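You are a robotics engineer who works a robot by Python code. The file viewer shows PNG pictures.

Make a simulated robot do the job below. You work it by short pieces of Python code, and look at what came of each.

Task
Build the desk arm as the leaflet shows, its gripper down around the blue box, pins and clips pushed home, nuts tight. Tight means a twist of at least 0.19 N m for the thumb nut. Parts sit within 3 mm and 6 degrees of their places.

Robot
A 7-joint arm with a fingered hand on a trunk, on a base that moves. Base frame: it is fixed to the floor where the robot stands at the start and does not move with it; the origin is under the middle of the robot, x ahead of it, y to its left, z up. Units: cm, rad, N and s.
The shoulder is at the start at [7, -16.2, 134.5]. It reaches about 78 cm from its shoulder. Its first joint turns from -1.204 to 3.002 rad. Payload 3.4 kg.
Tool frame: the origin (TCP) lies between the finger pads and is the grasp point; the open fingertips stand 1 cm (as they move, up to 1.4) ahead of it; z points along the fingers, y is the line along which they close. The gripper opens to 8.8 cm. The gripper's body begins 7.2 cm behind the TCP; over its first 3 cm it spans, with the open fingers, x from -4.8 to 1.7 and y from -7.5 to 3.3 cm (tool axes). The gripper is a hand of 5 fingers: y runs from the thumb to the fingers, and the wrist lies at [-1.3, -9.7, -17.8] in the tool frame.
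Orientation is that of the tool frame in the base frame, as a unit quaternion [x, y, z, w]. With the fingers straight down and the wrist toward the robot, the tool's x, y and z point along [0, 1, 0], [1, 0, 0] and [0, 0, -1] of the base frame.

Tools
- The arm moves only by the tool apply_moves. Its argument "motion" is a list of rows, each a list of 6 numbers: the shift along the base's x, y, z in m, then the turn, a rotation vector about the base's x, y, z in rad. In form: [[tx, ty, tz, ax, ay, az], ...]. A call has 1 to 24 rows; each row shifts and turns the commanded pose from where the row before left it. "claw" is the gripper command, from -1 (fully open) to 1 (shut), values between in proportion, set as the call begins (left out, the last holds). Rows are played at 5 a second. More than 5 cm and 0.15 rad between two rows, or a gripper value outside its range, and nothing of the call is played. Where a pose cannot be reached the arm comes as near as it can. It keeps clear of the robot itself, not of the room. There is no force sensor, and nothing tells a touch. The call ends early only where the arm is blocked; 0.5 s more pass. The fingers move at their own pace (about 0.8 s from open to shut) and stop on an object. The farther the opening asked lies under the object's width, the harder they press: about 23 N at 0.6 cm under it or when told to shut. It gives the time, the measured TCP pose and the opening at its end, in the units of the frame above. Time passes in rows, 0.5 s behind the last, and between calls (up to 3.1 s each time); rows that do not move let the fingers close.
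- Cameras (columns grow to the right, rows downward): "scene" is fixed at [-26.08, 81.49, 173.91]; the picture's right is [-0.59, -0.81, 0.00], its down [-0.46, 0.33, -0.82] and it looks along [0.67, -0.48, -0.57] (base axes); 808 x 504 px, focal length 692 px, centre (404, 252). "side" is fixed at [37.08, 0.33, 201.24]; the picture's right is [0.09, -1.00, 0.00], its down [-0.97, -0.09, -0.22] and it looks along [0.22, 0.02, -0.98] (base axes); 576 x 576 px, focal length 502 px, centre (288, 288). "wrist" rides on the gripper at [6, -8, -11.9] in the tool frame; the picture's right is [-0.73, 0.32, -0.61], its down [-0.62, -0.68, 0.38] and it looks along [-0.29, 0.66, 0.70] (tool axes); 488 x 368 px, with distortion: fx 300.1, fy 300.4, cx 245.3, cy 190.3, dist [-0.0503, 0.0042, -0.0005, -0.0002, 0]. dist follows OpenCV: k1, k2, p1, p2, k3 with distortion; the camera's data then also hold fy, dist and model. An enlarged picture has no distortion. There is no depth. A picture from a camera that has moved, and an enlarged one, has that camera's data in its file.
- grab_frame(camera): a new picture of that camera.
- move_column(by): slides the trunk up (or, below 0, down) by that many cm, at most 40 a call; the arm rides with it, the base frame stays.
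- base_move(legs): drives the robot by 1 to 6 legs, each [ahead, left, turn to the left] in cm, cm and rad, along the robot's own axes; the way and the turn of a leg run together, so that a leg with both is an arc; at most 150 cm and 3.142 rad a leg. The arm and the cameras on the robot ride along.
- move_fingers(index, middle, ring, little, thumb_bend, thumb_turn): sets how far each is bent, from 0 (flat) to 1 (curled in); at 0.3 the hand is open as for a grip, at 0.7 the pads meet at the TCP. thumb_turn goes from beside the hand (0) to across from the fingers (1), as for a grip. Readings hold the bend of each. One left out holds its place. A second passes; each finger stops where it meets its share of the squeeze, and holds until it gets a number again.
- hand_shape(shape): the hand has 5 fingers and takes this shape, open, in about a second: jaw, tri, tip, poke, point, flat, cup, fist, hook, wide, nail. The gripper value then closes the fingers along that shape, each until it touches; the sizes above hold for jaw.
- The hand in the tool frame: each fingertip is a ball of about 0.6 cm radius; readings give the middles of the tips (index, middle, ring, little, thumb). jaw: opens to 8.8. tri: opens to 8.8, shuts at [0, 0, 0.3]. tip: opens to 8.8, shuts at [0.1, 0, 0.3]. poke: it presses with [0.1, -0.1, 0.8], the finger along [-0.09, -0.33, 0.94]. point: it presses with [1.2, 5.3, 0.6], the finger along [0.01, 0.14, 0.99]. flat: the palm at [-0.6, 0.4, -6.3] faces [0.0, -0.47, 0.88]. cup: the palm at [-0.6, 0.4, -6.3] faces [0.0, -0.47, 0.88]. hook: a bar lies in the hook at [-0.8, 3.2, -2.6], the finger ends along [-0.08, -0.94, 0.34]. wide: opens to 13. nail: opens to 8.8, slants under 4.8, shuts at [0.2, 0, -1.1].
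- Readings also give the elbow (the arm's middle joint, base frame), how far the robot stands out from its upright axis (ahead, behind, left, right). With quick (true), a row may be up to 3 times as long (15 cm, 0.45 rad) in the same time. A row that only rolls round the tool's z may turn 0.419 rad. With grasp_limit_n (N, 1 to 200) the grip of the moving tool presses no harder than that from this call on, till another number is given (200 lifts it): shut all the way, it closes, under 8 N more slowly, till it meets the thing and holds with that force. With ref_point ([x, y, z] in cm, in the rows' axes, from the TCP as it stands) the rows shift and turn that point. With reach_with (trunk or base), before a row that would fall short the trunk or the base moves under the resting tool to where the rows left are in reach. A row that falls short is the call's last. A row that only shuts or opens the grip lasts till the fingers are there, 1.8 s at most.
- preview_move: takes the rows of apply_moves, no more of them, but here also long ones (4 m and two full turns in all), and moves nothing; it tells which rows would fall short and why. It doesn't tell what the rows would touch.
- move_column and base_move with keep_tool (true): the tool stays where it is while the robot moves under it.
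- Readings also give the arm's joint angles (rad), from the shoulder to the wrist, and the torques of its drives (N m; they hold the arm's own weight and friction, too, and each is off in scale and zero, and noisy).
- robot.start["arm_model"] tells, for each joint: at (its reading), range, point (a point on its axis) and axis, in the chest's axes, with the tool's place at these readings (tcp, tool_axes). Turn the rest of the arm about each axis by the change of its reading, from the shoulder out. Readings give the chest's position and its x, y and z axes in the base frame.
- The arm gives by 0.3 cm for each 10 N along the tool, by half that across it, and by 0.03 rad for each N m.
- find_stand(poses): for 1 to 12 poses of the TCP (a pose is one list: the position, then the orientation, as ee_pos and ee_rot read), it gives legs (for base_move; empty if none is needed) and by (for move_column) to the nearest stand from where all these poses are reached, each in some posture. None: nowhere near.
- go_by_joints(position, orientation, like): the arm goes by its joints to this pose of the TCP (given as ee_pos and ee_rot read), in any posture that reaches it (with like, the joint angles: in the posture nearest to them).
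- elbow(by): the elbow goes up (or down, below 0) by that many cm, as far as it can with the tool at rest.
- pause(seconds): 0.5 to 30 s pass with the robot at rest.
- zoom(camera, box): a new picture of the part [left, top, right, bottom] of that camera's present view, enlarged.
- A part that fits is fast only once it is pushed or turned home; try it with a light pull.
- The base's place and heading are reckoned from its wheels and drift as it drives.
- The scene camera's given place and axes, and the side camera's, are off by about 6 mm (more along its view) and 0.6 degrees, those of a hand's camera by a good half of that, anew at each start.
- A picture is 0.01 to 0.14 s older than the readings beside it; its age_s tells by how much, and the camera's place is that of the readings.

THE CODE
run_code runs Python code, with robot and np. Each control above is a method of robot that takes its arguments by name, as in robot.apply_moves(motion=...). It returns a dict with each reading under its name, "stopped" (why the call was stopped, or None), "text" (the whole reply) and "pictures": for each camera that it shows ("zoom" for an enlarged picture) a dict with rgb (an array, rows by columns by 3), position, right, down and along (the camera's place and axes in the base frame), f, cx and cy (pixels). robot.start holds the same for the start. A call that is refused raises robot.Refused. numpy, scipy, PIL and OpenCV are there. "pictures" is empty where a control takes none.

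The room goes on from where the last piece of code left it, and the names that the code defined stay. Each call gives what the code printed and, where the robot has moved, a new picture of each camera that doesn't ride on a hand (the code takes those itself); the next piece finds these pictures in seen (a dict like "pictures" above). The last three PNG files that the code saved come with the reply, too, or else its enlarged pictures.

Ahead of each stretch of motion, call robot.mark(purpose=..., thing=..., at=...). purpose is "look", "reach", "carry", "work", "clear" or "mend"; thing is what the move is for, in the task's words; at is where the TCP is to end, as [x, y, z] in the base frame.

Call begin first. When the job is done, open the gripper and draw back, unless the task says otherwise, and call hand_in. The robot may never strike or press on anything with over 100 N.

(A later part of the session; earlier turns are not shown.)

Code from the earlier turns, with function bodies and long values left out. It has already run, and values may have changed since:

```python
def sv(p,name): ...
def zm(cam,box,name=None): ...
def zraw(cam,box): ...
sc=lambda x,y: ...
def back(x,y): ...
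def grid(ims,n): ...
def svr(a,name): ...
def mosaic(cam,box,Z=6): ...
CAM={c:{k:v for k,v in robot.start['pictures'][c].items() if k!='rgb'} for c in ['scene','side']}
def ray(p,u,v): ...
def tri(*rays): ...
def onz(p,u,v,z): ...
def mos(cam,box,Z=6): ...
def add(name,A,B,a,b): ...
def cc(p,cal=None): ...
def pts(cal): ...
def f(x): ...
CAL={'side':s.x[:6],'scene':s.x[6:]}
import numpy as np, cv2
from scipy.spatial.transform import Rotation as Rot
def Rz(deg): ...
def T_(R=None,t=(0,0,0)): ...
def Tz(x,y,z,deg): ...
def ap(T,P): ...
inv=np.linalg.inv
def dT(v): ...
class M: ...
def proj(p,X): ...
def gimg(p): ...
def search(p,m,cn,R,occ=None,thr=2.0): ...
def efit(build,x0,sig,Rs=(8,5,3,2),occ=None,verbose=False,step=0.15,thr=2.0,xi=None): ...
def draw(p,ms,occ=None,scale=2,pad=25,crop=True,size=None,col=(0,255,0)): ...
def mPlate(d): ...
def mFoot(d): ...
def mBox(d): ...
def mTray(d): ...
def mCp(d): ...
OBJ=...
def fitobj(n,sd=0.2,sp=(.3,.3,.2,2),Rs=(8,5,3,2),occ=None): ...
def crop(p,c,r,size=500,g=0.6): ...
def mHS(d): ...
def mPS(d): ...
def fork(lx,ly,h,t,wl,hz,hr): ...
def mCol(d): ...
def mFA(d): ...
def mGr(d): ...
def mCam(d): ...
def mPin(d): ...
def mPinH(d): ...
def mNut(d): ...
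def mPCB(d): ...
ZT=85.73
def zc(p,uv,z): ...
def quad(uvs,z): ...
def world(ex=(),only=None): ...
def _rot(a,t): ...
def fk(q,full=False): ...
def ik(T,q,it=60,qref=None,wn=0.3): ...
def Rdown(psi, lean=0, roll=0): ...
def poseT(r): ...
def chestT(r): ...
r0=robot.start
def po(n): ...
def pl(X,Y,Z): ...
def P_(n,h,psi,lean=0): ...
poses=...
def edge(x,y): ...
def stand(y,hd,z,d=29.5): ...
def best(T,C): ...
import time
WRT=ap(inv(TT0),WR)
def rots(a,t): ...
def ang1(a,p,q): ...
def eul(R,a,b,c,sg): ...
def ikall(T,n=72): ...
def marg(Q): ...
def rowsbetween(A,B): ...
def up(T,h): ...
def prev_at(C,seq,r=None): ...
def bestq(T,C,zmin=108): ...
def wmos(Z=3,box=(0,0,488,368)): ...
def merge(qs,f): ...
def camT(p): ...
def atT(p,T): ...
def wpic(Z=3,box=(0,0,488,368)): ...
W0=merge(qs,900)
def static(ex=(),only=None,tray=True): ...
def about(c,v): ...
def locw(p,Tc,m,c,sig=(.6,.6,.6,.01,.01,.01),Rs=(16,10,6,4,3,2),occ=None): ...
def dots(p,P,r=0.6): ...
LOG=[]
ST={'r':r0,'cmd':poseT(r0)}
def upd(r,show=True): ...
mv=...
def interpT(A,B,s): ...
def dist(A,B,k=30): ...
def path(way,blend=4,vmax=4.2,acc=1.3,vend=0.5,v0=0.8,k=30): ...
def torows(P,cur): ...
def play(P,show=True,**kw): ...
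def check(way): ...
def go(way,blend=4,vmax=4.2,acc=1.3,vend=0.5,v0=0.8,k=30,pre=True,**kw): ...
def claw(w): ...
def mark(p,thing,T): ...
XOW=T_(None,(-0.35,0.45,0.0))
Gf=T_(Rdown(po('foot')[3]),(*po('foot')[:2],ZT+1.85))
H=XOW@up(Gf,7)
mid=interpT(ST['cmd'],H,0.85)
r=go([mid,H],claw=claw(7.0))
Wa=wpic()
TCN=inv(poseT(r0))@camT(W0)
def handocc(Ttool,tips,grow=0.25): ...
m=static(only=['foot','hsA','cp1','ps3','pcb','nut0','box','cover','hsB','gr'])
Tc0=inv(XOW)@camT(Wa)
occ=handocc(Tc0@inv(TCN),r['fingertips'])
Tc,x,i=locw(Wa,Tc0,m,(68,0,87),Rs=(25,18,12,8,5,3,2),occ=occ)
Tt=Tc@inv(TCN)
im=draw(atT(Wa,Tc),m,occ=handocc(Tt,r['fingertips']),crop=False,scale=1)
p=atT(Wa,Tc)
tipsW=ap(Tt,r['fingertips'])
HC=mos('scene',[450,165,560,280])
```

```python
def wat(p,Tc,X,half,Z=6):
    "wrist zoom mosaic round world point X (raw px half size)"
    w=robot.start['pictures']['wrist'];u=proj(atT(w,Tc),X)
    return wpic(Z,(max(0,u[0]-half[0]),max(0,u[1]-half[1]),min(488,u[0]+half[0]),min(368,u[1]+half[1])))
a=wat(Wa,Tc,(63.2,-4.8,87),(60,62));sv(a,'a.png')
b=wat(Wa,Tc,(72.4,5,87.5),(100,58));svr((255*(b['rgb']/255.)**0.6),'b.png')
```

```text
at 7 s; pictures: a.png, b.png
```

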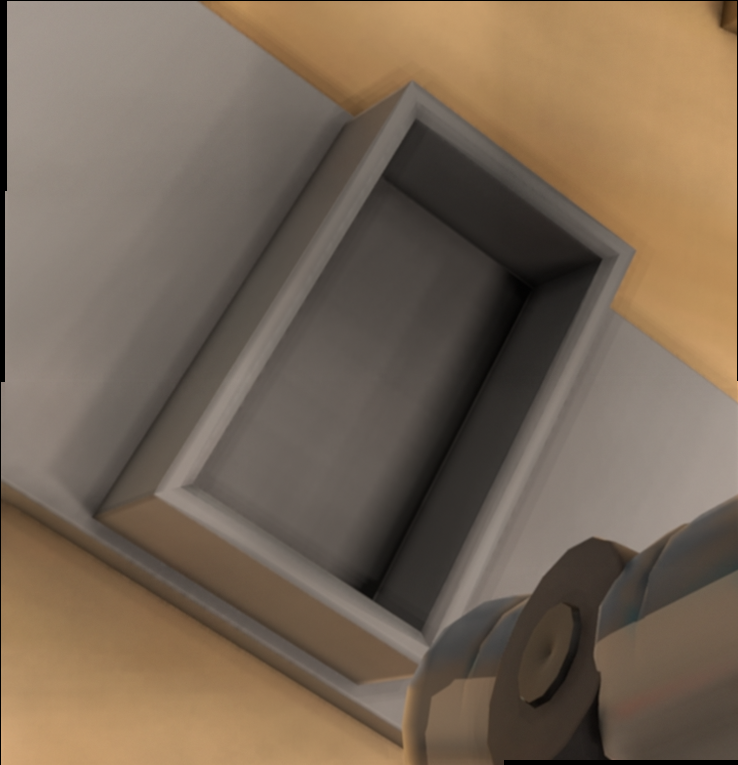

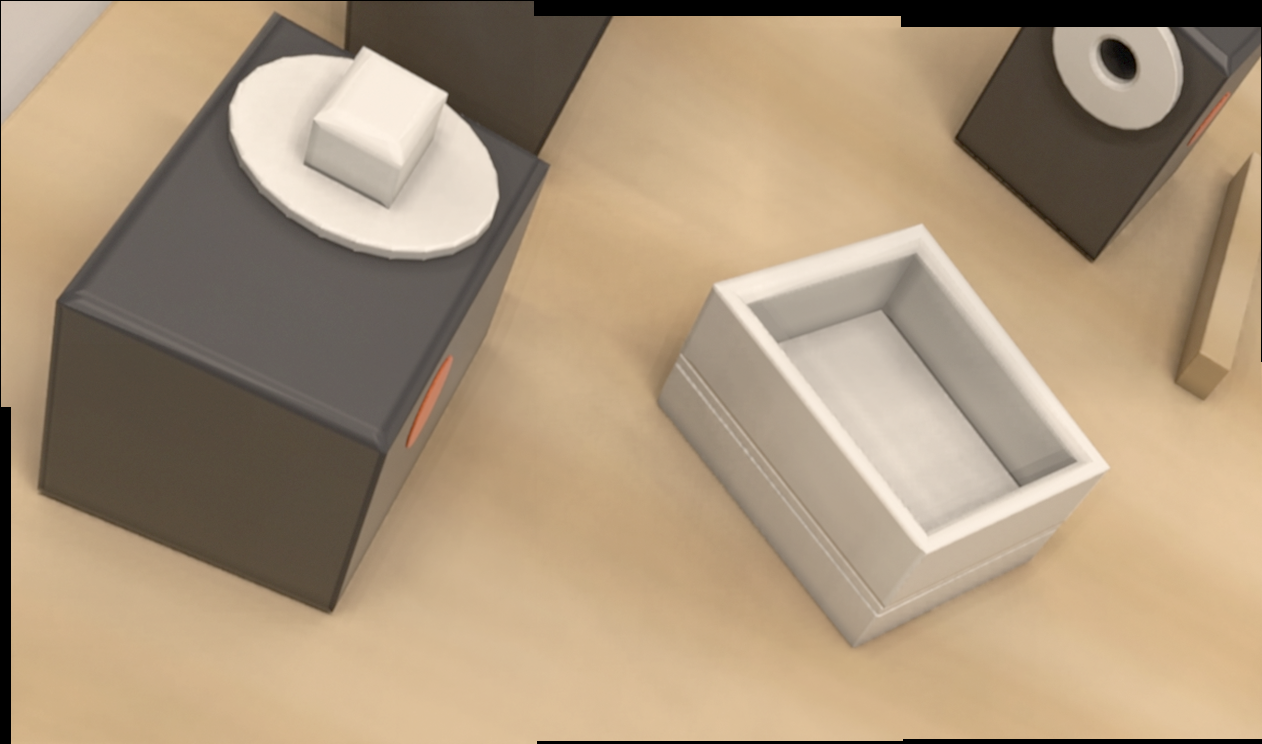

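```python
def cup(s,lx,ly,z0,z1,w,zf,cx=0,cy=0,T=np.eye(4),bot=True,ch=0.13):
    s.box(lx,ly,z0,z1,cx,cy,T,False,bot); s.box(lx-2*w,ly-2*w,zf,z1-ch,cx,cy,T,False)
    for ww,zz in ((w,z1-ch),(max(w-ch,0.05),z1)):
        for a in (1,-1):
            s.solid(ww,ly,z0,zz,cx+a*(lx-ww)/2,cy,T); s.solid(lx,ww,z0,zz,cx,cy+a*(ly-ww)/2,T)
    s.solid(lx,ly,z0,max(zf,z0+1e-3),cx,cy,T); return s
M.cup=cup
def chbox(lx,ly,h,c=0.14):
    m=M().box(lx,ly,c,h-c); m.solid(lx-2*c,ly-2*c,0,h); return m
def mHS(d):
    m=chbox(*d[:3]); m.cylinder((d[3],0,d[2]),(d[3],0,d[2]+d[5]),d[4],ends=(0,1))
    m.box(d[6],d[7],d[2]+d[5],d[8],cx=d[3])
    for s in (1,-1): m.circle((d[9],s*(d[1]/2+0.03),d[10]),d[11],(0,1,0))
    return m
def mPS(d):
    m=chbox(*d[:3])
    for s in (1,-1):
        m.cylinder((0,s*d[1]/2,d[3]),(0,s*(d[1]/2+d[5]),d[3]),d[4],ends=(0,1)).circle((0,s*(d[1]/2+d[5]-0.01),d[3]),d[6],(0,1,0))
        m.circle((s*(d[0]/2+0.03),0,d[7]),d[8],(1,0,0))
    return m
for n in ('hsA','hsB'): OBJ[n][0]=mHS;OBJ[n][1]=np.array([4.6,2.8,3.45,0.9,1.2,0.15,1.2,0.8,4.3,-0.82,2.42,0.56])
for n in ('ps1','ps2','ps3'): OBJ[n][0]=mPS;OBJ[n][1]=np.array([2.8,3.4,4.65,3.45,1.0,0.2,0.32,2.48,0.56])
OBJ['gr'][1]=np.array([7.5,3.47,6.15,7.25,5.26,3.47,9.0,0.28,2.17,2.85,1.11,3.45,1.55,2.02,3.1,6.7]);OBJ['gr'][2][:2]=[78.2,9.43]
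OBJ['pcb'][1][2]=0.16;OBJ['pcb'][1][3]=1.5;OBJ['fa'][1][[9,11,15]]=[2.2,0.28,1.45]
KIND={n:n for n in OBJ};KIND.update(hsB='hsA',ps2='ps1',ps3='ps1',cp2='cp1',nut1='nut0',pin1='pin0',pin2='pin0')
ONTRAY=['foot','cover','cp1','cp2','hsA','hsB','ps1','ps2','ps3','col','fa','gr','pcb']
for n in ONTRAY: OBJ[n][2]=np.array(OBJ[n][2]);OBJ[n][2][2]=ZT
VW={'W0':dict(p=W0,T=locw(W0,camT(W0),static(only=['cover','foot','hsB','pin2','ps1','cp2','nut1','box','fa']),(65,-20,87),Rs=(25,18,12,8,5,3,2))[0],tips=r0['fingertips']),'Wa':dict(p=Wa,T=Tc,tips=r['fingertips'])}
def BA(Rs,views,objs,sd=0.06,fixcam=False):
    prior={n:np.array(OBJ[n][1],float) for n in objs}
    for R in Rs:
        ix={};N=0
        def al(k,n):
            nonlocal N
            if k not in ix: ix[k]=np.arange(N,N+n);N+=n
            return ix[k]
        blocks=[]
        for n in objs:
            mf,d,ps,vs=OBJ[n];d=np.array(OBJ[KIND[n]][1],float);k=len(d);x=np.r_[d,ps];io=np.r_[al('d'+KIND[n],k),al('p'+n,4)]
            mk=lambda x:mf(x[:k]).moved(Tz(*x[k:]));m=mk(x);cn=m.counts(0.2);oc=world([n]);ms=[mk(x+1e-3*e) for e in np.eye(k+4)]
            L=[(v['cam'],cc(v),oc,1) for v in vs]+[(w,atT(VW[w]['p'],VW[w]['T']),M().add(oc).add(handocc(VW[w]['T']@inv(TCN),VW[w]['tips'])),1.5) for w in views if n not in VW[w].get('ex',())]
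            for cname,p,o,rs in L:
                idx,q,nn,w=search(p,m,cn,R*rs,o)
                if len(idx)<5: continue
                eye=np.array(p['position']);P=m.samples(eye,cn)[0][idx];rr=((proj(p,P)-q)*nn).sum(1)
                Jo=np.stack([(((proj(p,mm.samples(eye,cn)[0][idx])-q)*nn).sum(1)-rr)/1e-3 for mm in ms],1)
                Jc=np.stack([(((proj(p,ap(inv(about(eye,1e-4*e)),P))-q)*nn).sum(1)-rr)/1e-4 for e in np.eye(6)],1)
                blocks.append((np.r_[io,al('c'+cname,6)],np.c_[Jo,Jc]/rs,rr/rs,w))
        al('zt',1);A0_=np.zeros((N,N));b0=np.zeros(N)
        def pr(i,c,r,s): A0_[np.ix_(i,i)]+=np.outer(c,c)/s**2;b0[i]+=np.array(c)*r/s**2
        for k_,i in ix.items():
            if k_[0]=='d':
                for j,e in zip(i,np.array(OBJ[k_[1:]][1])-prior.get(k_[1:],OBJ[k_[1:]][1])): pr([j],[1],e,sd)
            if k_[0]=='p':
                for j,s_ in zip(i,(.3,.3,.3,2)): pr([j],[1],0,s_)
                if k_[1:] in ONTRAY: pr([i[2],ix['zt'][0]],[1,-1],OBJ[k_[1:]][2][2]-ZT,0.004)
            if k_[0]=='c':
                for j,s_ in zip(i,(.3,.3,.3,.004,.004,.004)): pr([j],[1],0,s_*(1e-4 if fixcam and k_[1:] in CAL else 1))
        pr(ix['zt'],[1],0,0.001)
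        for j,s_ in zip(ix['pplate'][[0,1,3]],(.001,.001,.01)): pr([j],[1],0,s_)
        dx=np.zeros(N)
        for it in range(10):
            A=A0_.copy();b=b0.copy();es=[]
            for i,J,rr,w in blocks:
                e=rr+J@dx[i];ww=w**2/(1+(e/max(.5,R/4))**2)/4;A[np.ix_(i,i)]+=J.T@(J*ww[:,None]);b[i]+=J.T@(ww*rr);es.append(e)
            dx=np.linalg.solve(A,-b)
        for k_,i in ix.items():
            n=k_[1:]
            if k_[0]=='d': OBJ[n][1]=np.array(OBJ[n][1])+dx[i]
            if k_[0]=='p': OBJ[n][2]=np.array(OBJ[n][2])+dx[i]
            if k_[0]=='c':
                if n in CAL: CAL[n]=np.r_[CAL[n][:3]+dx[i][:3],(Rot.from_rotvec(dx[i][3:])*Rot.from_rotvec(CAL[n][3:])).as_rotvec()]
                else: VW[n]['T']=about(VW[n]['T'][:3,3],dx[i])@VW[n]['T']
        for n in OBJ: OBJ[n][1]=OBJ[KIND[n]][1]
        print(R,np.median(np.abs(np.concatenate(es))),end=' | ')
t=time.time();BA((8,6,5,4,3,3,2,2),['W0','Wa'],list(OBJ),sd=0.1);print(time.time()-t,CAL)
for n in OBJ: print(n,OBJ[n][1] if KIND[n]==n else '',OBJ[n][2])
Tt=VW['Wa']['T']@inv(TCN);print(Tt)
svr(draw(atT(Wa,VW['Wa']['T']),static(),occ=handocc(Tt,r['fingertips']),crop=False,scale=1),'a.png')
```

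```text
8 0.33048966360978693 | 6 0.28909756196109265 | 5 0.27067573332022765 | 4 0.2569741663524395 | 3 0.24140213075830613 | 3 0.23971292180709325 | 2 0.22322253459931474 | 2 0.2195669257879521 | 51.22662925720215 {'side': array([-0.082, -0.144, -0.282,  0.003, -0.001, -0.002]), 'scene': array([ 0.414, -0.088,  0.368,  0.007, -0.   ,  0.009])}
plate [31.049 17.001  1.212  5.091  7.093  0.795  0.3    6.524  4.735  0.79   0.287  8.118 -8.126  5.212  1.6    0.284] [  61.779   32.307   86.524 -104.948]
tray [42.105 42.062  0.475] [75.611 -8.922 85.627  8.42 ]
foot [ 5.59  12.816  0.566  5.278  3.475  2.384  0.284  0.588  5.214  0.349] [63.201 -4.816 85.731 -9.325]
box [3.984 3.995 3.922] [105.189 -20.143  85.134  54.066]
cover [5.691 7.702 2.43 ] [ 63.219 -21.26   85.729  -6.48 ]
cp1 [3.5   4.097 2.462 0.296 1.07 ] [ 74.372   2.443  85.731 -24.935]
hsA [ 4.598  2.788  3.448  0.901  1.208  0.132  1.196  0.793  4.279 -0.806  2.41   0.556] [70.448  7.937 85.729  9.558]
hsB  [  63.194  -29.33    85.73  -160.778]
ps1 [2.794 3.397 4.551 3.406 1.021 0.183 0.304 2.491 0.56 ] [ 84.708 -25.364  85.73  -65.205]
ps2  [  90.338    6.977   85.729 -107.097]
ps3  [ 83.173   2.491  85.73  -96.378]
cp2  [  92.696  -21.168   85.729 -165.419]
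col [ 3.453  4.679  2.952  0.647  0.392  1.001  0.352  2.11   2.798  9.83   3.491  4.083 11.38   0.282  9.996] [ 80.833 -15.664  85.73  -22.225]
fa [ 3.47   4.689  2.948  0.57   0.4    1.172  0.317 18.051  5.638  2.075  3.677  0.188  8.569  2.929  2.238  1.445] [ 73.371  -9.306  85.731 -81.592]
gr [7.587 3.771 6.173 7.179 5.246 3.707 9.01  0.257 2.167 2.848 1.101 3.491 1.594 2.026 3.103 6.692] [78.191  9.5   85.73  11.487]
cam [2.592 2.583 2.091 1.075 0.695 0.675] [ 61.968   7.818  86.543 -81.141]
pcb [4.423 6.475 0.049 1.377 1.823 1.515 0.596 0.768 0.725 1.705 2.608 1.002 0.842 2.206] [ 90.433  -7.229  85.731 -84.088]
nut0 [1.199 0.907 0.313] [ 93.323 -14.095  86.075  -0.   ]
nut1  [ 89.001 -16.561  86.079   0.   ]
pin0 [0.788 1.2   0.295 3.887 0.772 6.039] [55.303  0.862 91.761 -0.   ]
pin1  [56.123 -4.688 91.761 -0.   ]
pin2  [ 56.941 -10.241  91.765   0.   ]
[[ 0.156  0.988  0.001 63.27 ]
 [ 0.988 -0.156 -0.004 -4.682]
 [-0.004  0.001 -1.    94.497]
 [ 0.     0.     0.     1.   ]]
at 7 s; pictures: a.png
```

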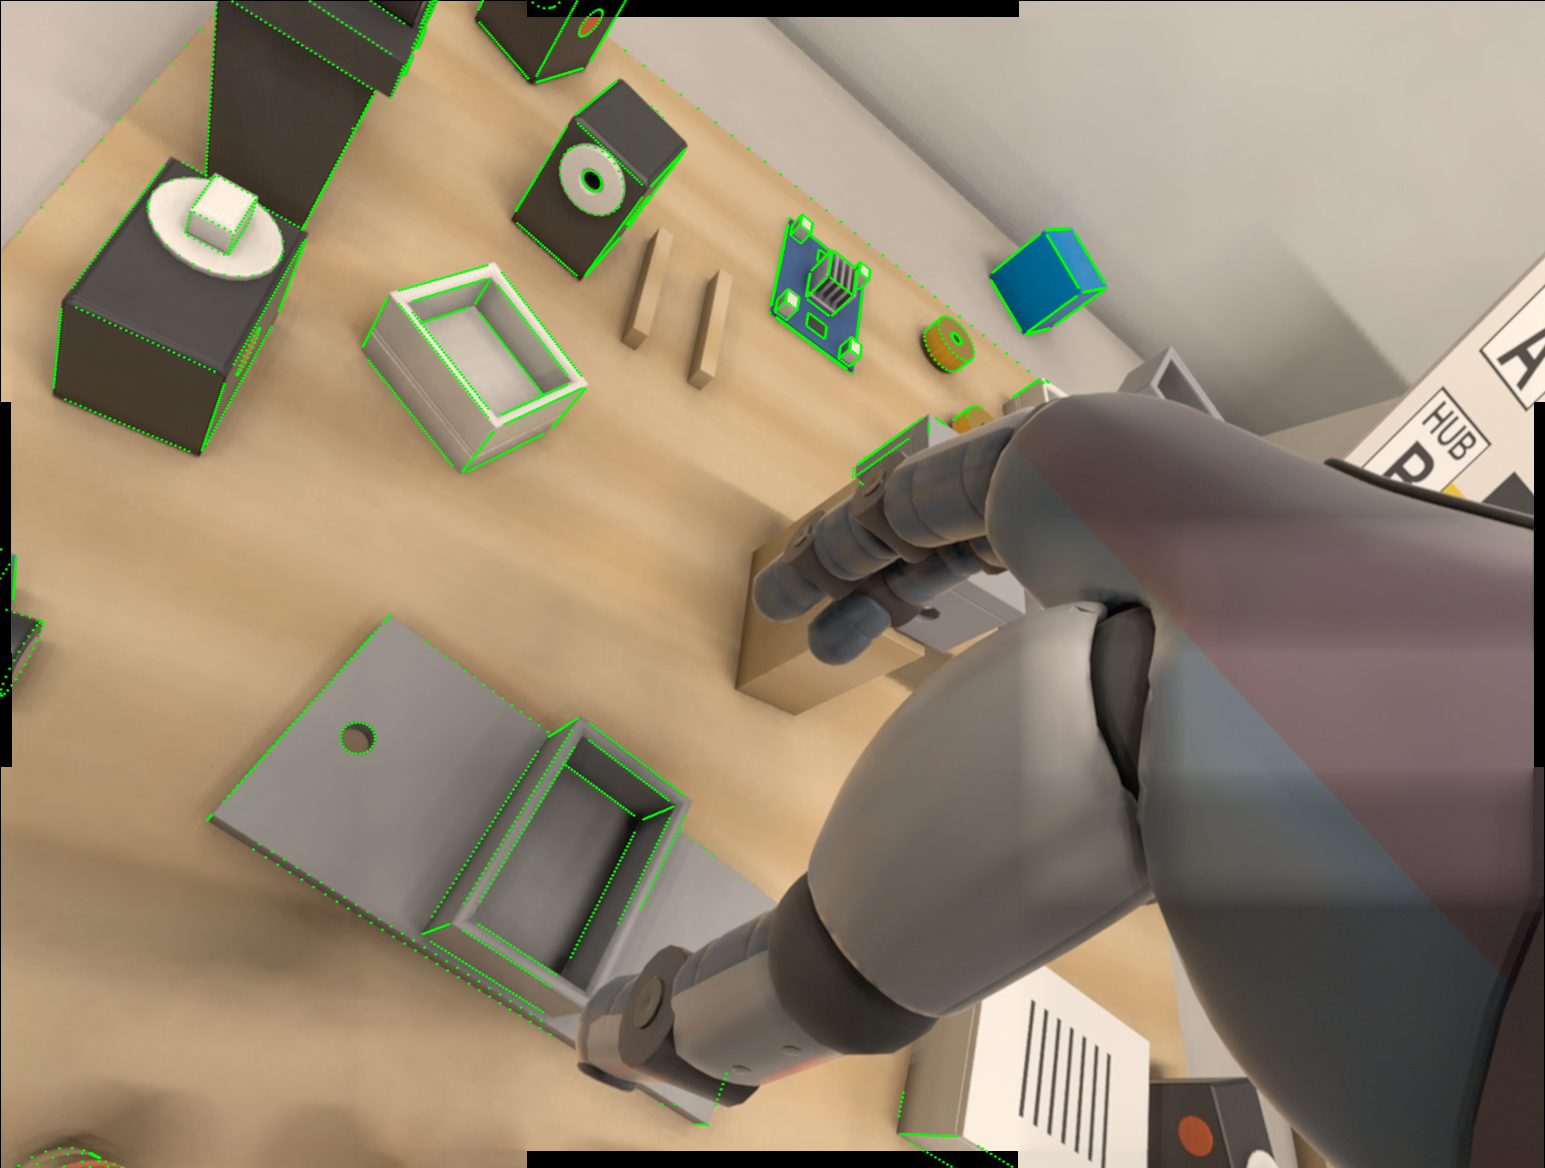

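```python
TCN=T_(Rot.from_matrix([TCN[:3,:3],(inv(poseT(r))@camT(Wa))[:3,:3]]).mean().as_matrix(),(6.0,-8.0,-11.92))
Tt=VW['Wa']['T']@inv(TCN)
XOW=T_(None,(poseT(r)[:3,3]+(camT(Wa)@inv(TCN))[:3,3])/2-Tt[:3,3]);print(XOW[:3,3])
def grip(c=1.0,**kw):
    r=upd(robot.apply_moves(motion=[[0]*6],claw=c,**kw));print('  tips',r['fingertips']);return r
Gf=T_(Rdown(po('foot')[3]),(*po('foot')[:2],ZT+1.85))
r=go(XOW@Gf,vmax=2.5)
r=grip()
Wb=wpic(3,(60,100,400,368));sv(Wb,'a.png')
```

```text
[-0.412  0.481  0.112]
preview: every row is in reach
t 8.3 stop None pos [62.7, -4.22, 87.6] w 6.91 q [1.335, 0.291, -1.756, 1.21, 0.764, -1.052, 1.398] elb [36.45, -22.37, 114.12]
  rows 5 meas-cmd [-0.089  0.115 -0.092] [-0.004 -0.001  0.007]
t 9.6 stop None pos [62.71, -4.22, 87.62] w 4.67 q [1.335, 0.293, -1.756, 1.211, 0.764, -1.052, 1.4] elb [36.45, -22.37, 114.12]
  tips [[0.76, 2.86, 0.34], [-0.76, 3.0, 0.29], [-2.11, -0.62, -4.74], [-3.01, -0.71, -5.3], [0.03, -2.97, 0.26]]
at 10 s; pictures: scene, side, a.png
```

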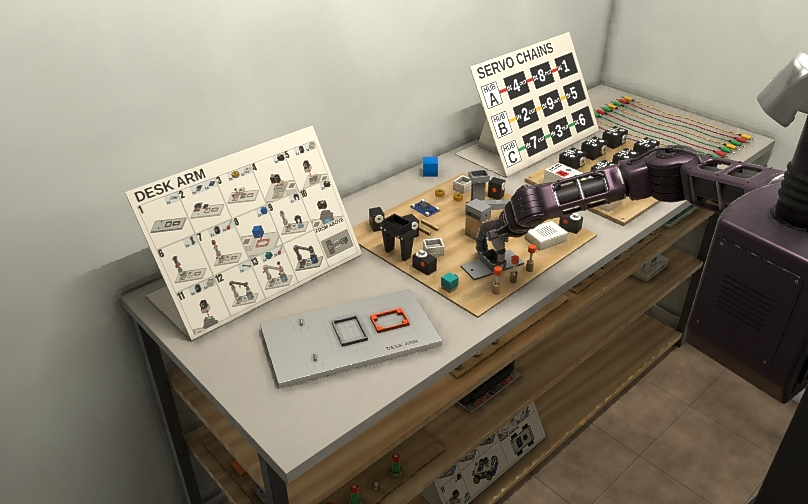

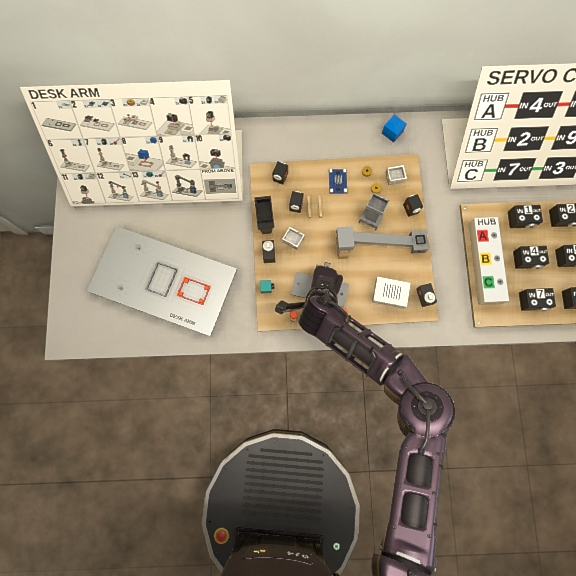

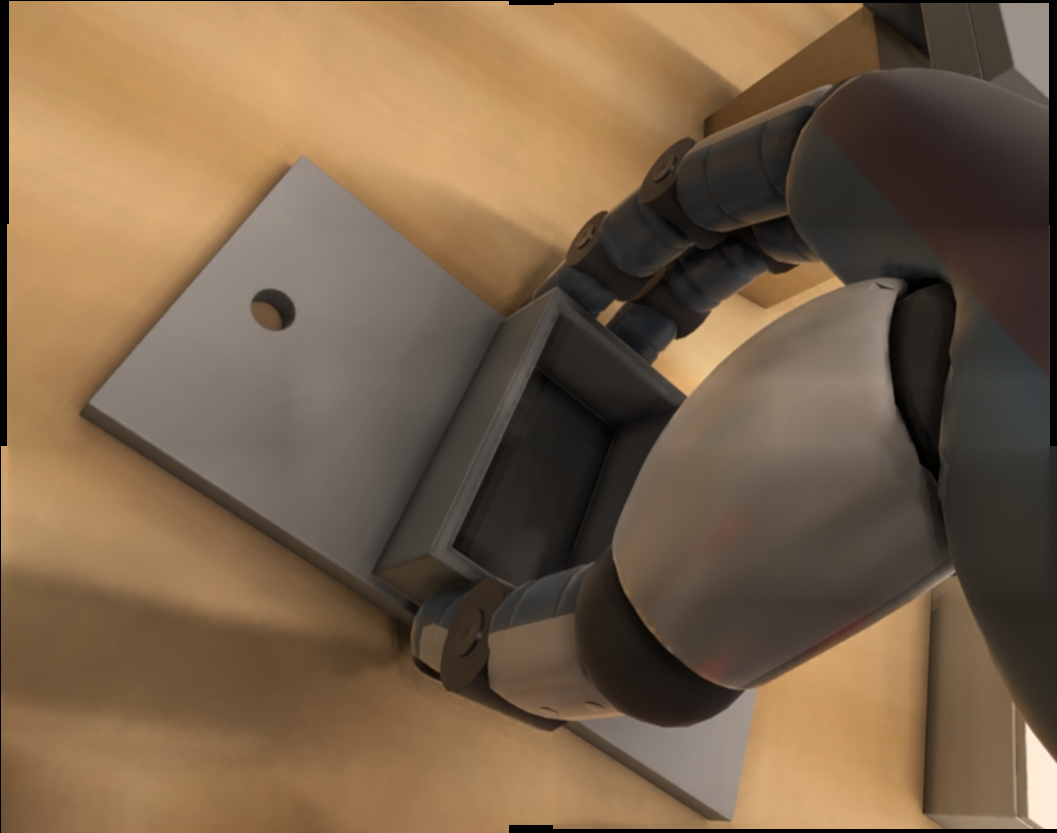

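```python
def fz(cam,c,r):
    "6x mosaic of fixed camera round world point c, radius r cm"
    p=cc(dict(CAM[cam],cam=cam));u=proj(p,c);s=p['f']/((np.array(c)-p['position'])@p['along'])*r
    W,H={'scene':(808,504),'side':(576,576)}[cam]
    return mos(cam,[max(1,int(u[0]-s)),max(1,int(u[1]-s)),min(W-1,int(u[0]+s)+1),min(H-1,int(u[1]+s)+1)])
def armocc(Tt,r,X):
    m=handocc(Tt,r['fingertips']);w=ap(Tt,WRT);e=ap(inv(X),r['elbow'])
    m.cylinder(ap(Tt,(-1.3,-4.6,-11)),w+(w-ap(Tt,(-1.3,-4.6,-11)))*0.5,4.3).cylinder(w,e,4.8)
    m.add(M().solid(3,3,-2.8,0.2),Tt@TCN);m.cylinder(ap(Tt@TCN,(0,0,-1.5)),ap(Tt,(0,-7,-14)),1.2)
    m.add(M().solid(3.2,4.5,-8,-1.9,cx=-2.9,cy=1.0),Tt)
    return m
def mdl(n): return OBJ[n][0](OBJ[n][1])
def toolW(p=None):
    r=ST['r'];T=poseT(r)
    if p is not None:
        T2=camT(p)@inv(TCN);T=interpT(T,T2,0.5)
    return inv(XOW)@T
def joint(wp,fx,mh,Th,ms,Tt,sh=(.2,.2,.2,.03,.03,.03),sc=(.15,.15,.15,.004,.004,.004),Rs=(12,8,6,4,3,2),ch=None,show='a.png',wrs=1.5):
    """wp: wrist pics, fx: fixed pics, mh held model with pose guess Th (world), ms static model, Tt tool guess (world)"""
    r=ST['r'];ho=handocc(Tt,r['fingertips'],0.15);ao=armocc(Tt,r,XOW);c=Tt[:3,3].copy();ch=Th[:3,3].copy() if ch is None else ch
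    def b(x):
        D=about(c,x[:6]);Tc=D@Tt@TCN;out=[]
        h=mh.moved(about(ch,x[6:12])@D@Th) if mh is not None else None
        for p in wp:
            q=atT(p,Tc);q['rs']=wrs*p['f']/900
            if ms is not None: out.append((q,ms,M().add(ho,D).add(h) if h else ho.moved(D)))
            if h: out.append((q,h,M().add(ho,D).add(ms) if ms is not None else ho.moved(D)))
        if h:
            for p in fx: out.append((dict(cc(p),rs=0.6,w=1.0),h,M().add(ao).add(ms) if ms is not None else ao))
        return out
    x,i=efit(b,np.zeros(12),list(sc)+(list(sh) if mh is not None else [0]*6),Rs=Rs)
    D=about(c,x[:6]);Tt2=D@Tt;Th2=about(ch,x[6:12])@D@Th if mh is not None else None
    print('fit cam',x[:6],'part',x[6:],'n',i['n'],'med %.2f inl %.2f'%(i['med'],i['inl']),'sd',i['sd'][6:])
    if show:
        ims=[];al=[m for m in (ms,mh.moved(Th2) if mh is not None else None) if m is not None];A=M()
        for m in al: A.add(m)
        for p in wp: ims.append(draw(atT(p,Tt2@TCN),A,occ=ho.moved(D),crop=False,size=900))
        f=[draw(cc(p),A,occ=ao,crop=False,size=450 if len(fx)>1 else 700) for p in fx]
        if f:
            col=np.vstack(f);col=np.vstack([col,np.zeros((900-len(col),col.shape[1],3),np.uint8)]);ims.append(col)
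        svr(np.hstack(ims),show)
    return Tt2,Th2
def desc(T): return np.r_[T[:3,3],Rot.from_matrix(T[:3,:3]).as_euler('xyz',degrees=True)]
Th0=Tz(*po('foot'))
Tt,Th=joint([Wb],[fz('scene',Th0[:3,3],8),fz('side',Th0[:3,3],8)],mdl('foot'),Th0,static(only=['cover','fa']),toolW(Wb),sc=(.1,.1,.1,.003,.003,.003))
print(desc(Th),po('foot'));INH=inv(Tt)@Th;print(desc(INH),desc(inv(Gf)@Th0))
print(ap(inv(INH),r['fingertips']))
```

```text
fit cam [ 0.378 -0.048 -0.077 -0.002  0.    -0.   ] part [-0.234  0.002  0.114  0.002  0.005  0.016] n [1, 266, 256, 83] med 0.36 inl 0.88 sd [0.015 0.006 0.024 0.003 0.006 0.002]
[63.345 -4.858 85.766 -0.005  0.283 -8.438] [63.201 -4.816 85.731 -9.325]
[  -0.133   -0.263    1.692 -179.711   -0.478   89.46 ] [  0.      0.      1.849 180.      0.     90.   ]
[[ 3.12   0.87   1.374]
 [ 3.246 -0.65   1.432]
 [-0.429 -1.941  6.438]
 [-0.532 -2.837  7.002]
 [-2.717  0.196  1.408]]
at 10 s; pictures: a.png
```

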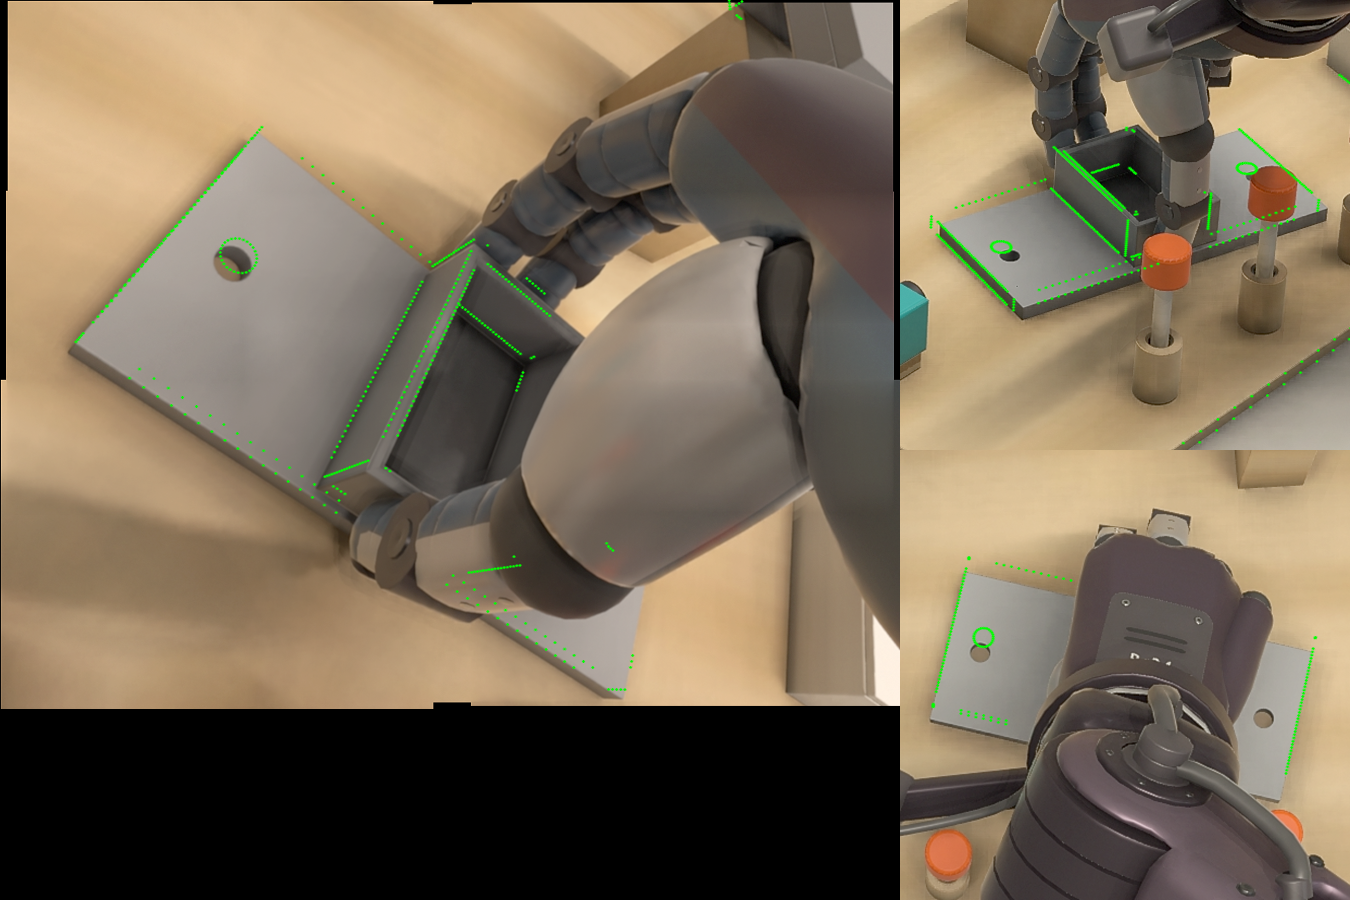

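```python
_sc={}
def gfield(p,sg):
    k=(id(p['rgb']),sg)
    if k not in _sc or _sc[k][0] is not p['rgb']:
        if len(_sc)>12: _sc.pop(next(iter(_sc)))
        g=gimg(p);gx=cv2.Sobel(g,cv2.CV_32F,1,0)/8;gy=cv2.Sobel(g,cv2.CV_32F,0,1)/8
        a=(gx*gx-gy*gy).mean(2);b=(2*gx*gy).mean(2);m=np.sqrt(a*a+b*b)+1e-6;s=np.sqrt(m);s=np.clip(s-0.8,0,8)/m
        F=np.dstack([a*s,b*s]).astype(np.float32)
        if p.get('mask') is not None: F[p['mask']>0]=0
        _sc[k]=(p['rgb'],cv2.GaussianBlur(F,(0,0),sg)*sg)
    return _sc[k][1]
def coarse(items,c,rng,N=3000,sg=2.5,seed=0):
    """items: (pic,model,occ); find rigid motion (about c) of the models, range rng (6)"""
    S=[]
    for p,m,o in items:
        eye=np.array(p['position'],float);P,D=m.samples(eye,m.counts(0.25));ok=~m.hides(P,eye)&((P-eye)@p['along']>1)
        if o is not None: ok&=~o.hides(P,eye)
        uv=proj(p,P);H,W=p['rgb'].shape[:2];ok&=(uv[:,0]>0)&(uv[:,1]>0)&(uv[:,0]<W)&(uv[:,1]<H)
        P,D=P[ok],D[ok]
        if len(P)>500: j=np.linspace(0,len(P)-1,500).astype(int);P,D=P[j],D[j]
        if len(P)<3: continue
        t=proj(p,P+0.02*D)-proj(p,P);an=2*np.arctan2(t[:,0],-t[:,1]);S.append((p,P,np.c_[np.cos(an),np.sin(an)]))
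    def score(X,sg):
        R=Rot.from_rotvec(X[:,3:]).as_matrix();tot=np.zeros(len(X))
        for p,P,cs in S:
            F=gfield(p,sg*p.get('rs',1));Q=np.einsum('nij,kj->nki',R,P-c)+c+X[:,None,:3];uv=proj(p,Q).astype(int)
            u=np.clip(uv[...,0],0,F.shape[1]-1);v=np.clip(uv[...,1],0,F.shape[0]-1);tot+=np.sqrt(np.maximum((F[v,u]*cs).sum(-1),0)).sum(1)
        return tot
    rs=np.random.RandomState(seed);rng=np.array(rng,float);X=rs.uniform(-1,1,(N,6))*rng;X[:N//2,3:]*=0.3;X[0]=0
    for k,s_ in enumerate((1.6,1.6,1,1,.6,.6,.6)):
        sc=score(X,sg*s_);top=X[np.argsort(-sc)[:max(8,60>>k)]];X=np.vstack([top,top[rs.randint(len(top),size=N//3)]+rs.randn(N//3,6)*rng*0.2*0.7**k]);X=np.clip(X,-1.3*rng,1.3*rng)
    return about(c,X[score(X,sg*.6).argmax()])
def joint2(wp,fx,mh,Th,ms,Tt,rc=None,rh=(.5,.5,.3,.04,.04,.05),**kw):
    r=ST['r'];ho=handocc(Tt,r['fingertips'],0.15);ao=armocc(Tt,r,XOW)
    W=lambda Tt:[dict(atT(p,Tt@TCN),rs=1.5*p['f']/900) for p in wp]
    if rc is not None:
        o=M().add(ho).add(mh.moved(Th)) if mh is not None else ho
        D=inv(coarse([(p,ms,o) for p in W(Tt)],Tt[:3,3],rc));Tt=D@Tt;ho=ho.moved(D);ao=ao.moved(D)
        if mh is not None: Th=D@Th
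    if rh is not None and mh is not None:
        h=mh.moved(Th);s=ms if ms is not None else M()
        Th=coarse([(p,h,M().add(ho).add(s)) for p in W(Tt)]+[(dict(cc(p),rs=0.7),h,M().add(ao).add(s)) for p in fx],kw.get('ch',Tt[:3,3]),rh)@Th
    kw.setdefault('Rs',(6,5,4,3,2,2))
    return joint(wp,fx,mh,Th,ms,Tt,**kw)
fx=[fz('scene',Th0[:3,3],8),fz('side',Th0[:3,3],8)]
t=time.time()
Tt,Th=joint2([Wb],fx,mdl('foot'),Th0,None,toolW(Wb),sc=(.1,.1,.1,.003,.003,.003));print(time.time()-t)
print(desc(Th),po('foot'));INH=inv(Tt)@Th;print(desc(INH),desc(inv(Gf)@Th0))
print(ap(inv(INH),r['fingertips']))
```

```text
fit cam [ 0.02  -0.003 -0.101 -0.001 -0.    -0.   ] part [-0.04   0.007  0.104  0.     0.007  0.   ] n [365, 412, 130] med 0.32 inl 0.89 sd [0.011 0.005 0.02  0.003 0.003 0.001]
4.347732305526733
[62.782 -4.782 85.745  0.025 -0.024 -8.397] [63.201 -4.816 85.731 -9.325]
[  -0.134   -0.47     1.688 -179.7     -0.174   89.425] [  0.      0.      1.849 180.      0.     90.   ]
[[ 3.335  0.868  1.354]
 [ 3.46  -0.653  1.412]
 [-0.189 -1.94   6.438]
 [-0.29  -2.836  7.002]
 [-2.502  0.197  1.42 ]]
at 10 s; pictures: a.png
```

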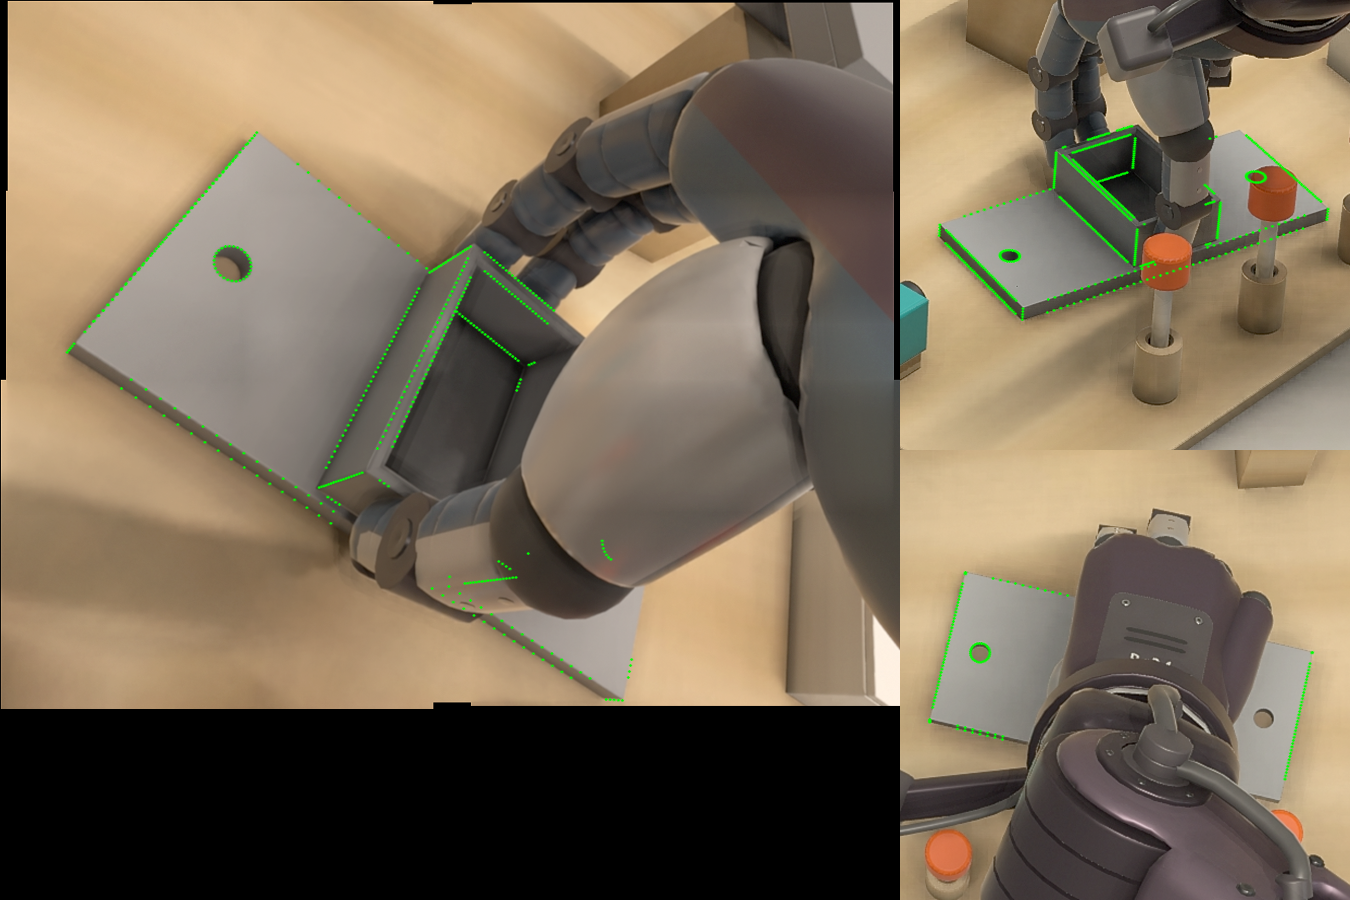

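```python
tipsW=ap(Tt,r['fingertips'])[[0,1,4]]
p=dict(cc(fx[0]));p['rgb']=(255*(p['rgb']/255.)**0.6).astype(np.uint8)
im=dots(p,tipsW);q=dict(fx[0],rgb=im)
a=crop(q,Th[:3,3]+[0,0,2],4.5,750,1);b=crop(fx[0],Th[:3,3]+[0,0,2],4.5,750,.6)
svr(np.hstack([a,b]),'a.png')
w6=wat(Wb,Tt@TCN,ap(Tt,(0,0,0.3)),(75,85));p=atT(w6,Tt@TCN);p['rgb']=(255*(p['rgb']/255.)**0.6).astype(np.uint8);svr(dots(p,tipsW),'b.png')
```

```text
at 10 s; pictures: a.png, b.png
```

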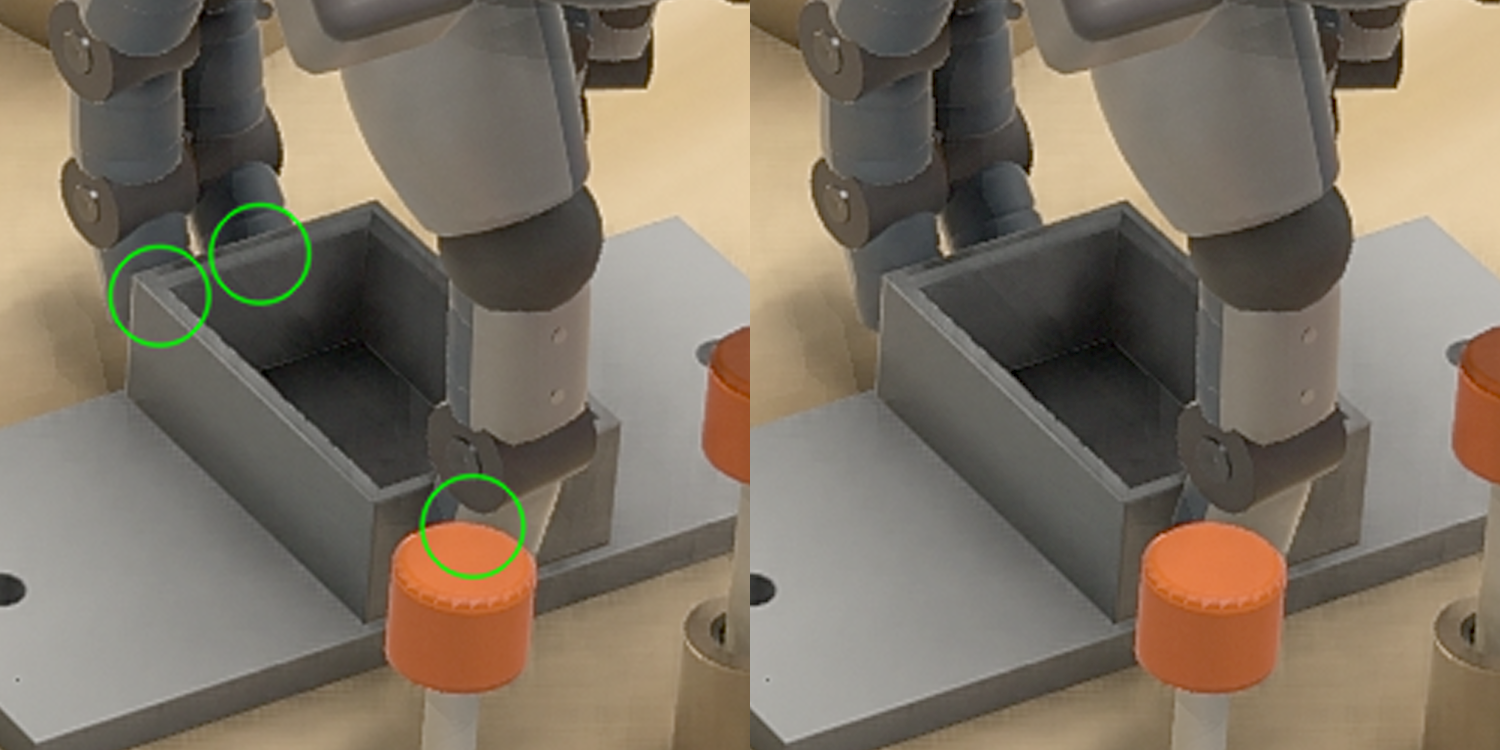

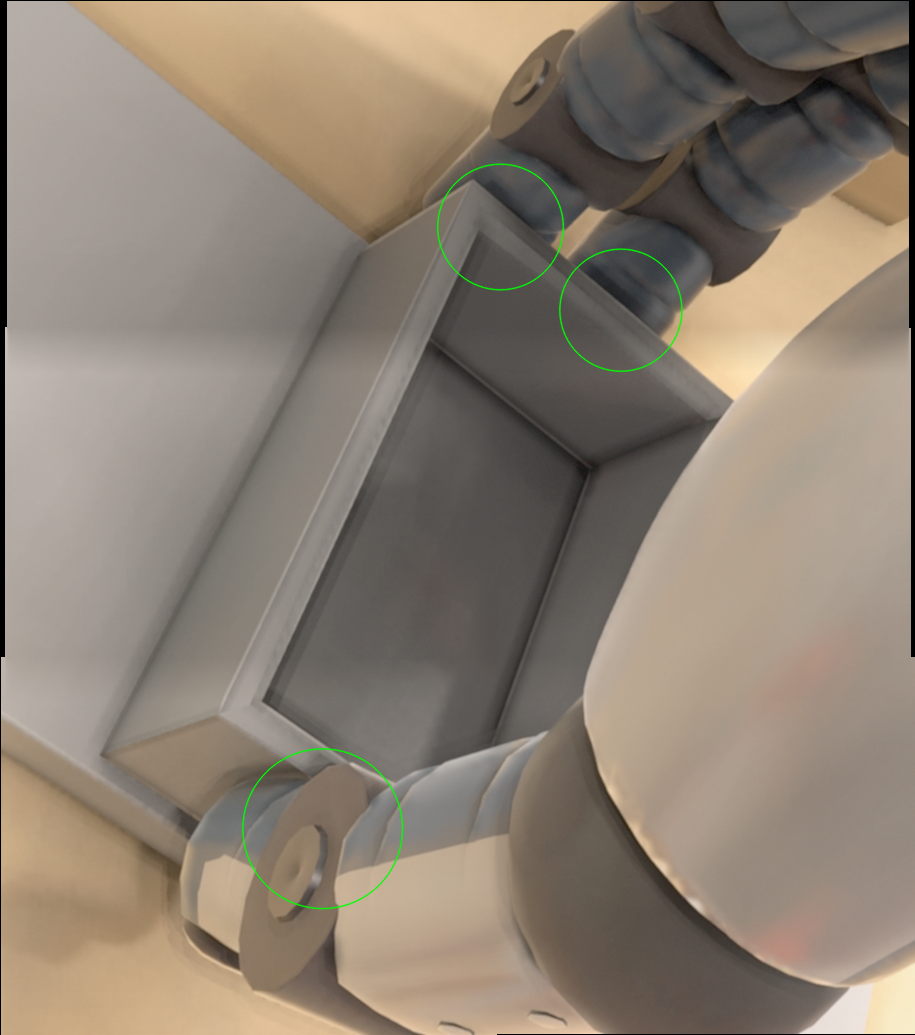

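```python
def prev_at(C,seq):
    K=chestT(ST['r'])@inv(C);cur=ST['cmd'];rows=[]
    for T in seq: rows.append(rowsbetween(cur,K@T));cur=K@T
    return robot.preview_move(motion=rows)['text'].split('\n')[0]
P=poses;C1=stand(4.5,40,121.5,29.7);print(C1[:3,3])
print(prev_at(C1,[up(P['L75'],10),P['L75'],up(P['L75'],14),up(P['pcb'],14),P['pcb'],up(P['pcb'],14),up(P['M-15'],10),P['M-15']]))
for Y in (5.2,-5.2):
    print(prev_at(C1,[up(P['L75'],10)]+[T_(Rdown(p),pl(-8.1,Y,1.5)) for p in (80,100,120,130,140,150,100,60,20,0,-10,-20,-30,-40)]))
print(prev_at(C1,[up(P['L75'],10),up(P['cp2'],14),P['cp2'],up(P['cp2'],14),up(P['ps2b'],10),P['ps2b'],up(P['ps2b'],10),up(P['cover'],12),P['cover'],up(P['cover'],12),up(P['hsA'],12),P['hsA']]))
print(prev_at(C1,[up(P['L75'],10),up(P['col'],10),P['col'],up(P['col'],12),P['L75h'],up(P['ps1c'],14),P['ps1c'],up(P['ps1c'],14),P['L75h']]))
```

```text
[ 18.664   4.5   121.5  ]
every row is in reach
would fall short: row 6, 7, 8 (row 6: the arm is stretched; short by 0.2 cm and 0.122 rad; another posture of the arm reaches the last pose; with reach_with the robot looks for a place from which the rows are in reach)
every row is in reach
every row is in reach
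would fall short: row 5, 9 (row 5: joint 1, 2 at its end (1 is at the shoulder); short by 4.0 cm and 0.122 rad; another posture of the arm reaches the last pose; with reach_with the robot looks for a place from which the rows are in reach)
at 10 s; pictures: scene, side
```

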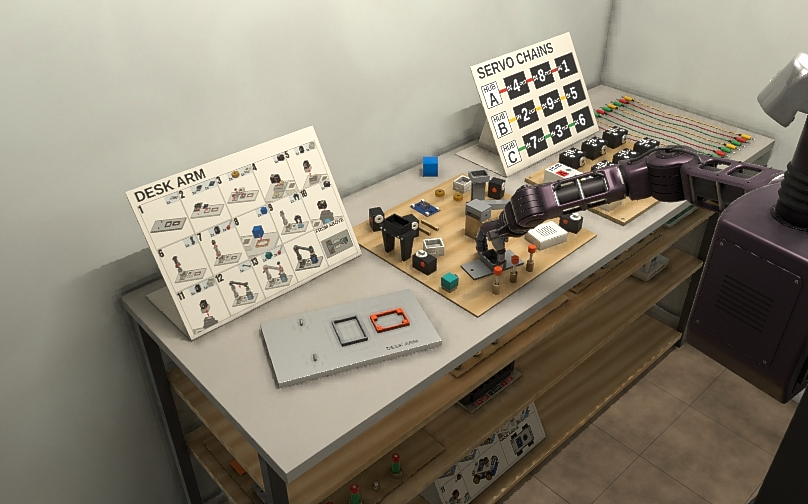

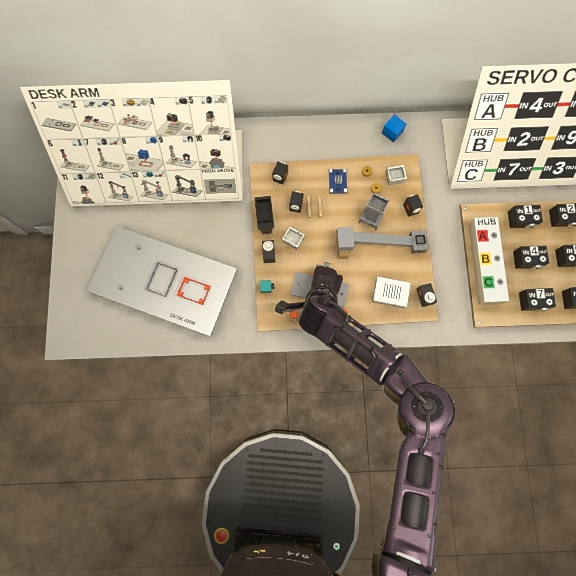

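```python
def baseT(r): x,y,h=r['robot x, y, heading'];return T_(Rot.from_euler('z',h).as_matrix(),(x,y,0))
def flat(T): return Tz(T[0,3],T[1,3],0,np.degrees(np.arctan2(T[1,0],T[0,0])))
def drive(Cw,keep=False):
    B0=flat(chestT(ST['r']));B0[:2,3]=(B0[:2,3]+np.array(ST['r']['robot x, y, heading'][:2]))/2;D=inv(B0)@flat(XOW@Cw);th=np.arctan2(D[1,0],D[0,0])
    V=np.eye(2) if abs(th)<1e-4 else np.array([[np.sin(th),np.cos(th)-1],[1-np.cos(th),np.sin(th)]])/th
    leg=[float(a) for a in np.linalg.solve(V,D[:2,3])]+[float(th)];print('leg',leg)
    c0=chestT(ST['r']);r=upd(robot.base_move(legs=[leg],**({'keep_tool':True} if keep else {})));print(r['robot x, y, heading'],r['chest position'])
    if not keep: ST['cmd']=flat(chestT(r))@inv(flat(c0))@ST['cmd']
    print('meas-cmd',rowsbetween(ST['cmd'],poseT(r)));return r
Tfoot=TPl=Tz(*po('plate'));Tfoot=TPl@Tz(-8.126,0,0,180)
Hw=up(Tfoot@inv(INH),10.0);print(desc(Hw))
pre=flat(chestT(r))@inv(flat(C1))@Hw;print(desc(pre))
mark('carry','foot bracket',XOW@Tfoot@inv(INH))
r=go([up(ST['cmd'],9.5),pre],blend=3,vmax=3.5)
r=drive(C1)
```

```text
[ 63.862  40.645  98.212 179.823   0.299 164.476]
[ 57.957  -1.394  98.212 179.823   0.299 124.476]
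preview: every row is in reach
t 12.4 stop None pos [57.93, -1.18, 98.43] w 4.16 q [1.515, 0.506, -1.688, 1.552, 1.169, -0.86, 0.599] elb [35.58, -28.79, 119.78]
  rows 12 meas-cmd [-0.027  0.214  0.218] [0.003 0.003 0.004]
leg [19.15581585261028, -1.5514663969016904, 0.6981317007977318]
t 15.3 stop None pos [63.95, 40.71, 98.22] w 4.13 q [1.513, 0.506, -1.688, 1.553, 1.168, -0.86, 0.602] elb [63.7, 4.86, 120.06]
[18.1, 4.74, 0.682] [18.58, 4.87, 121.89]
meas-cmd [np.float64(-0.0027285860348693802), np.float64(0.0019962924415729334), np.float64(7.533686947454043e-05), np.float64(-9.701473257574286e-05), np.float64(0.0016205294693723501), np.float64(0.0043475767092613455)]
at 15 s; pictures: scene, side
```

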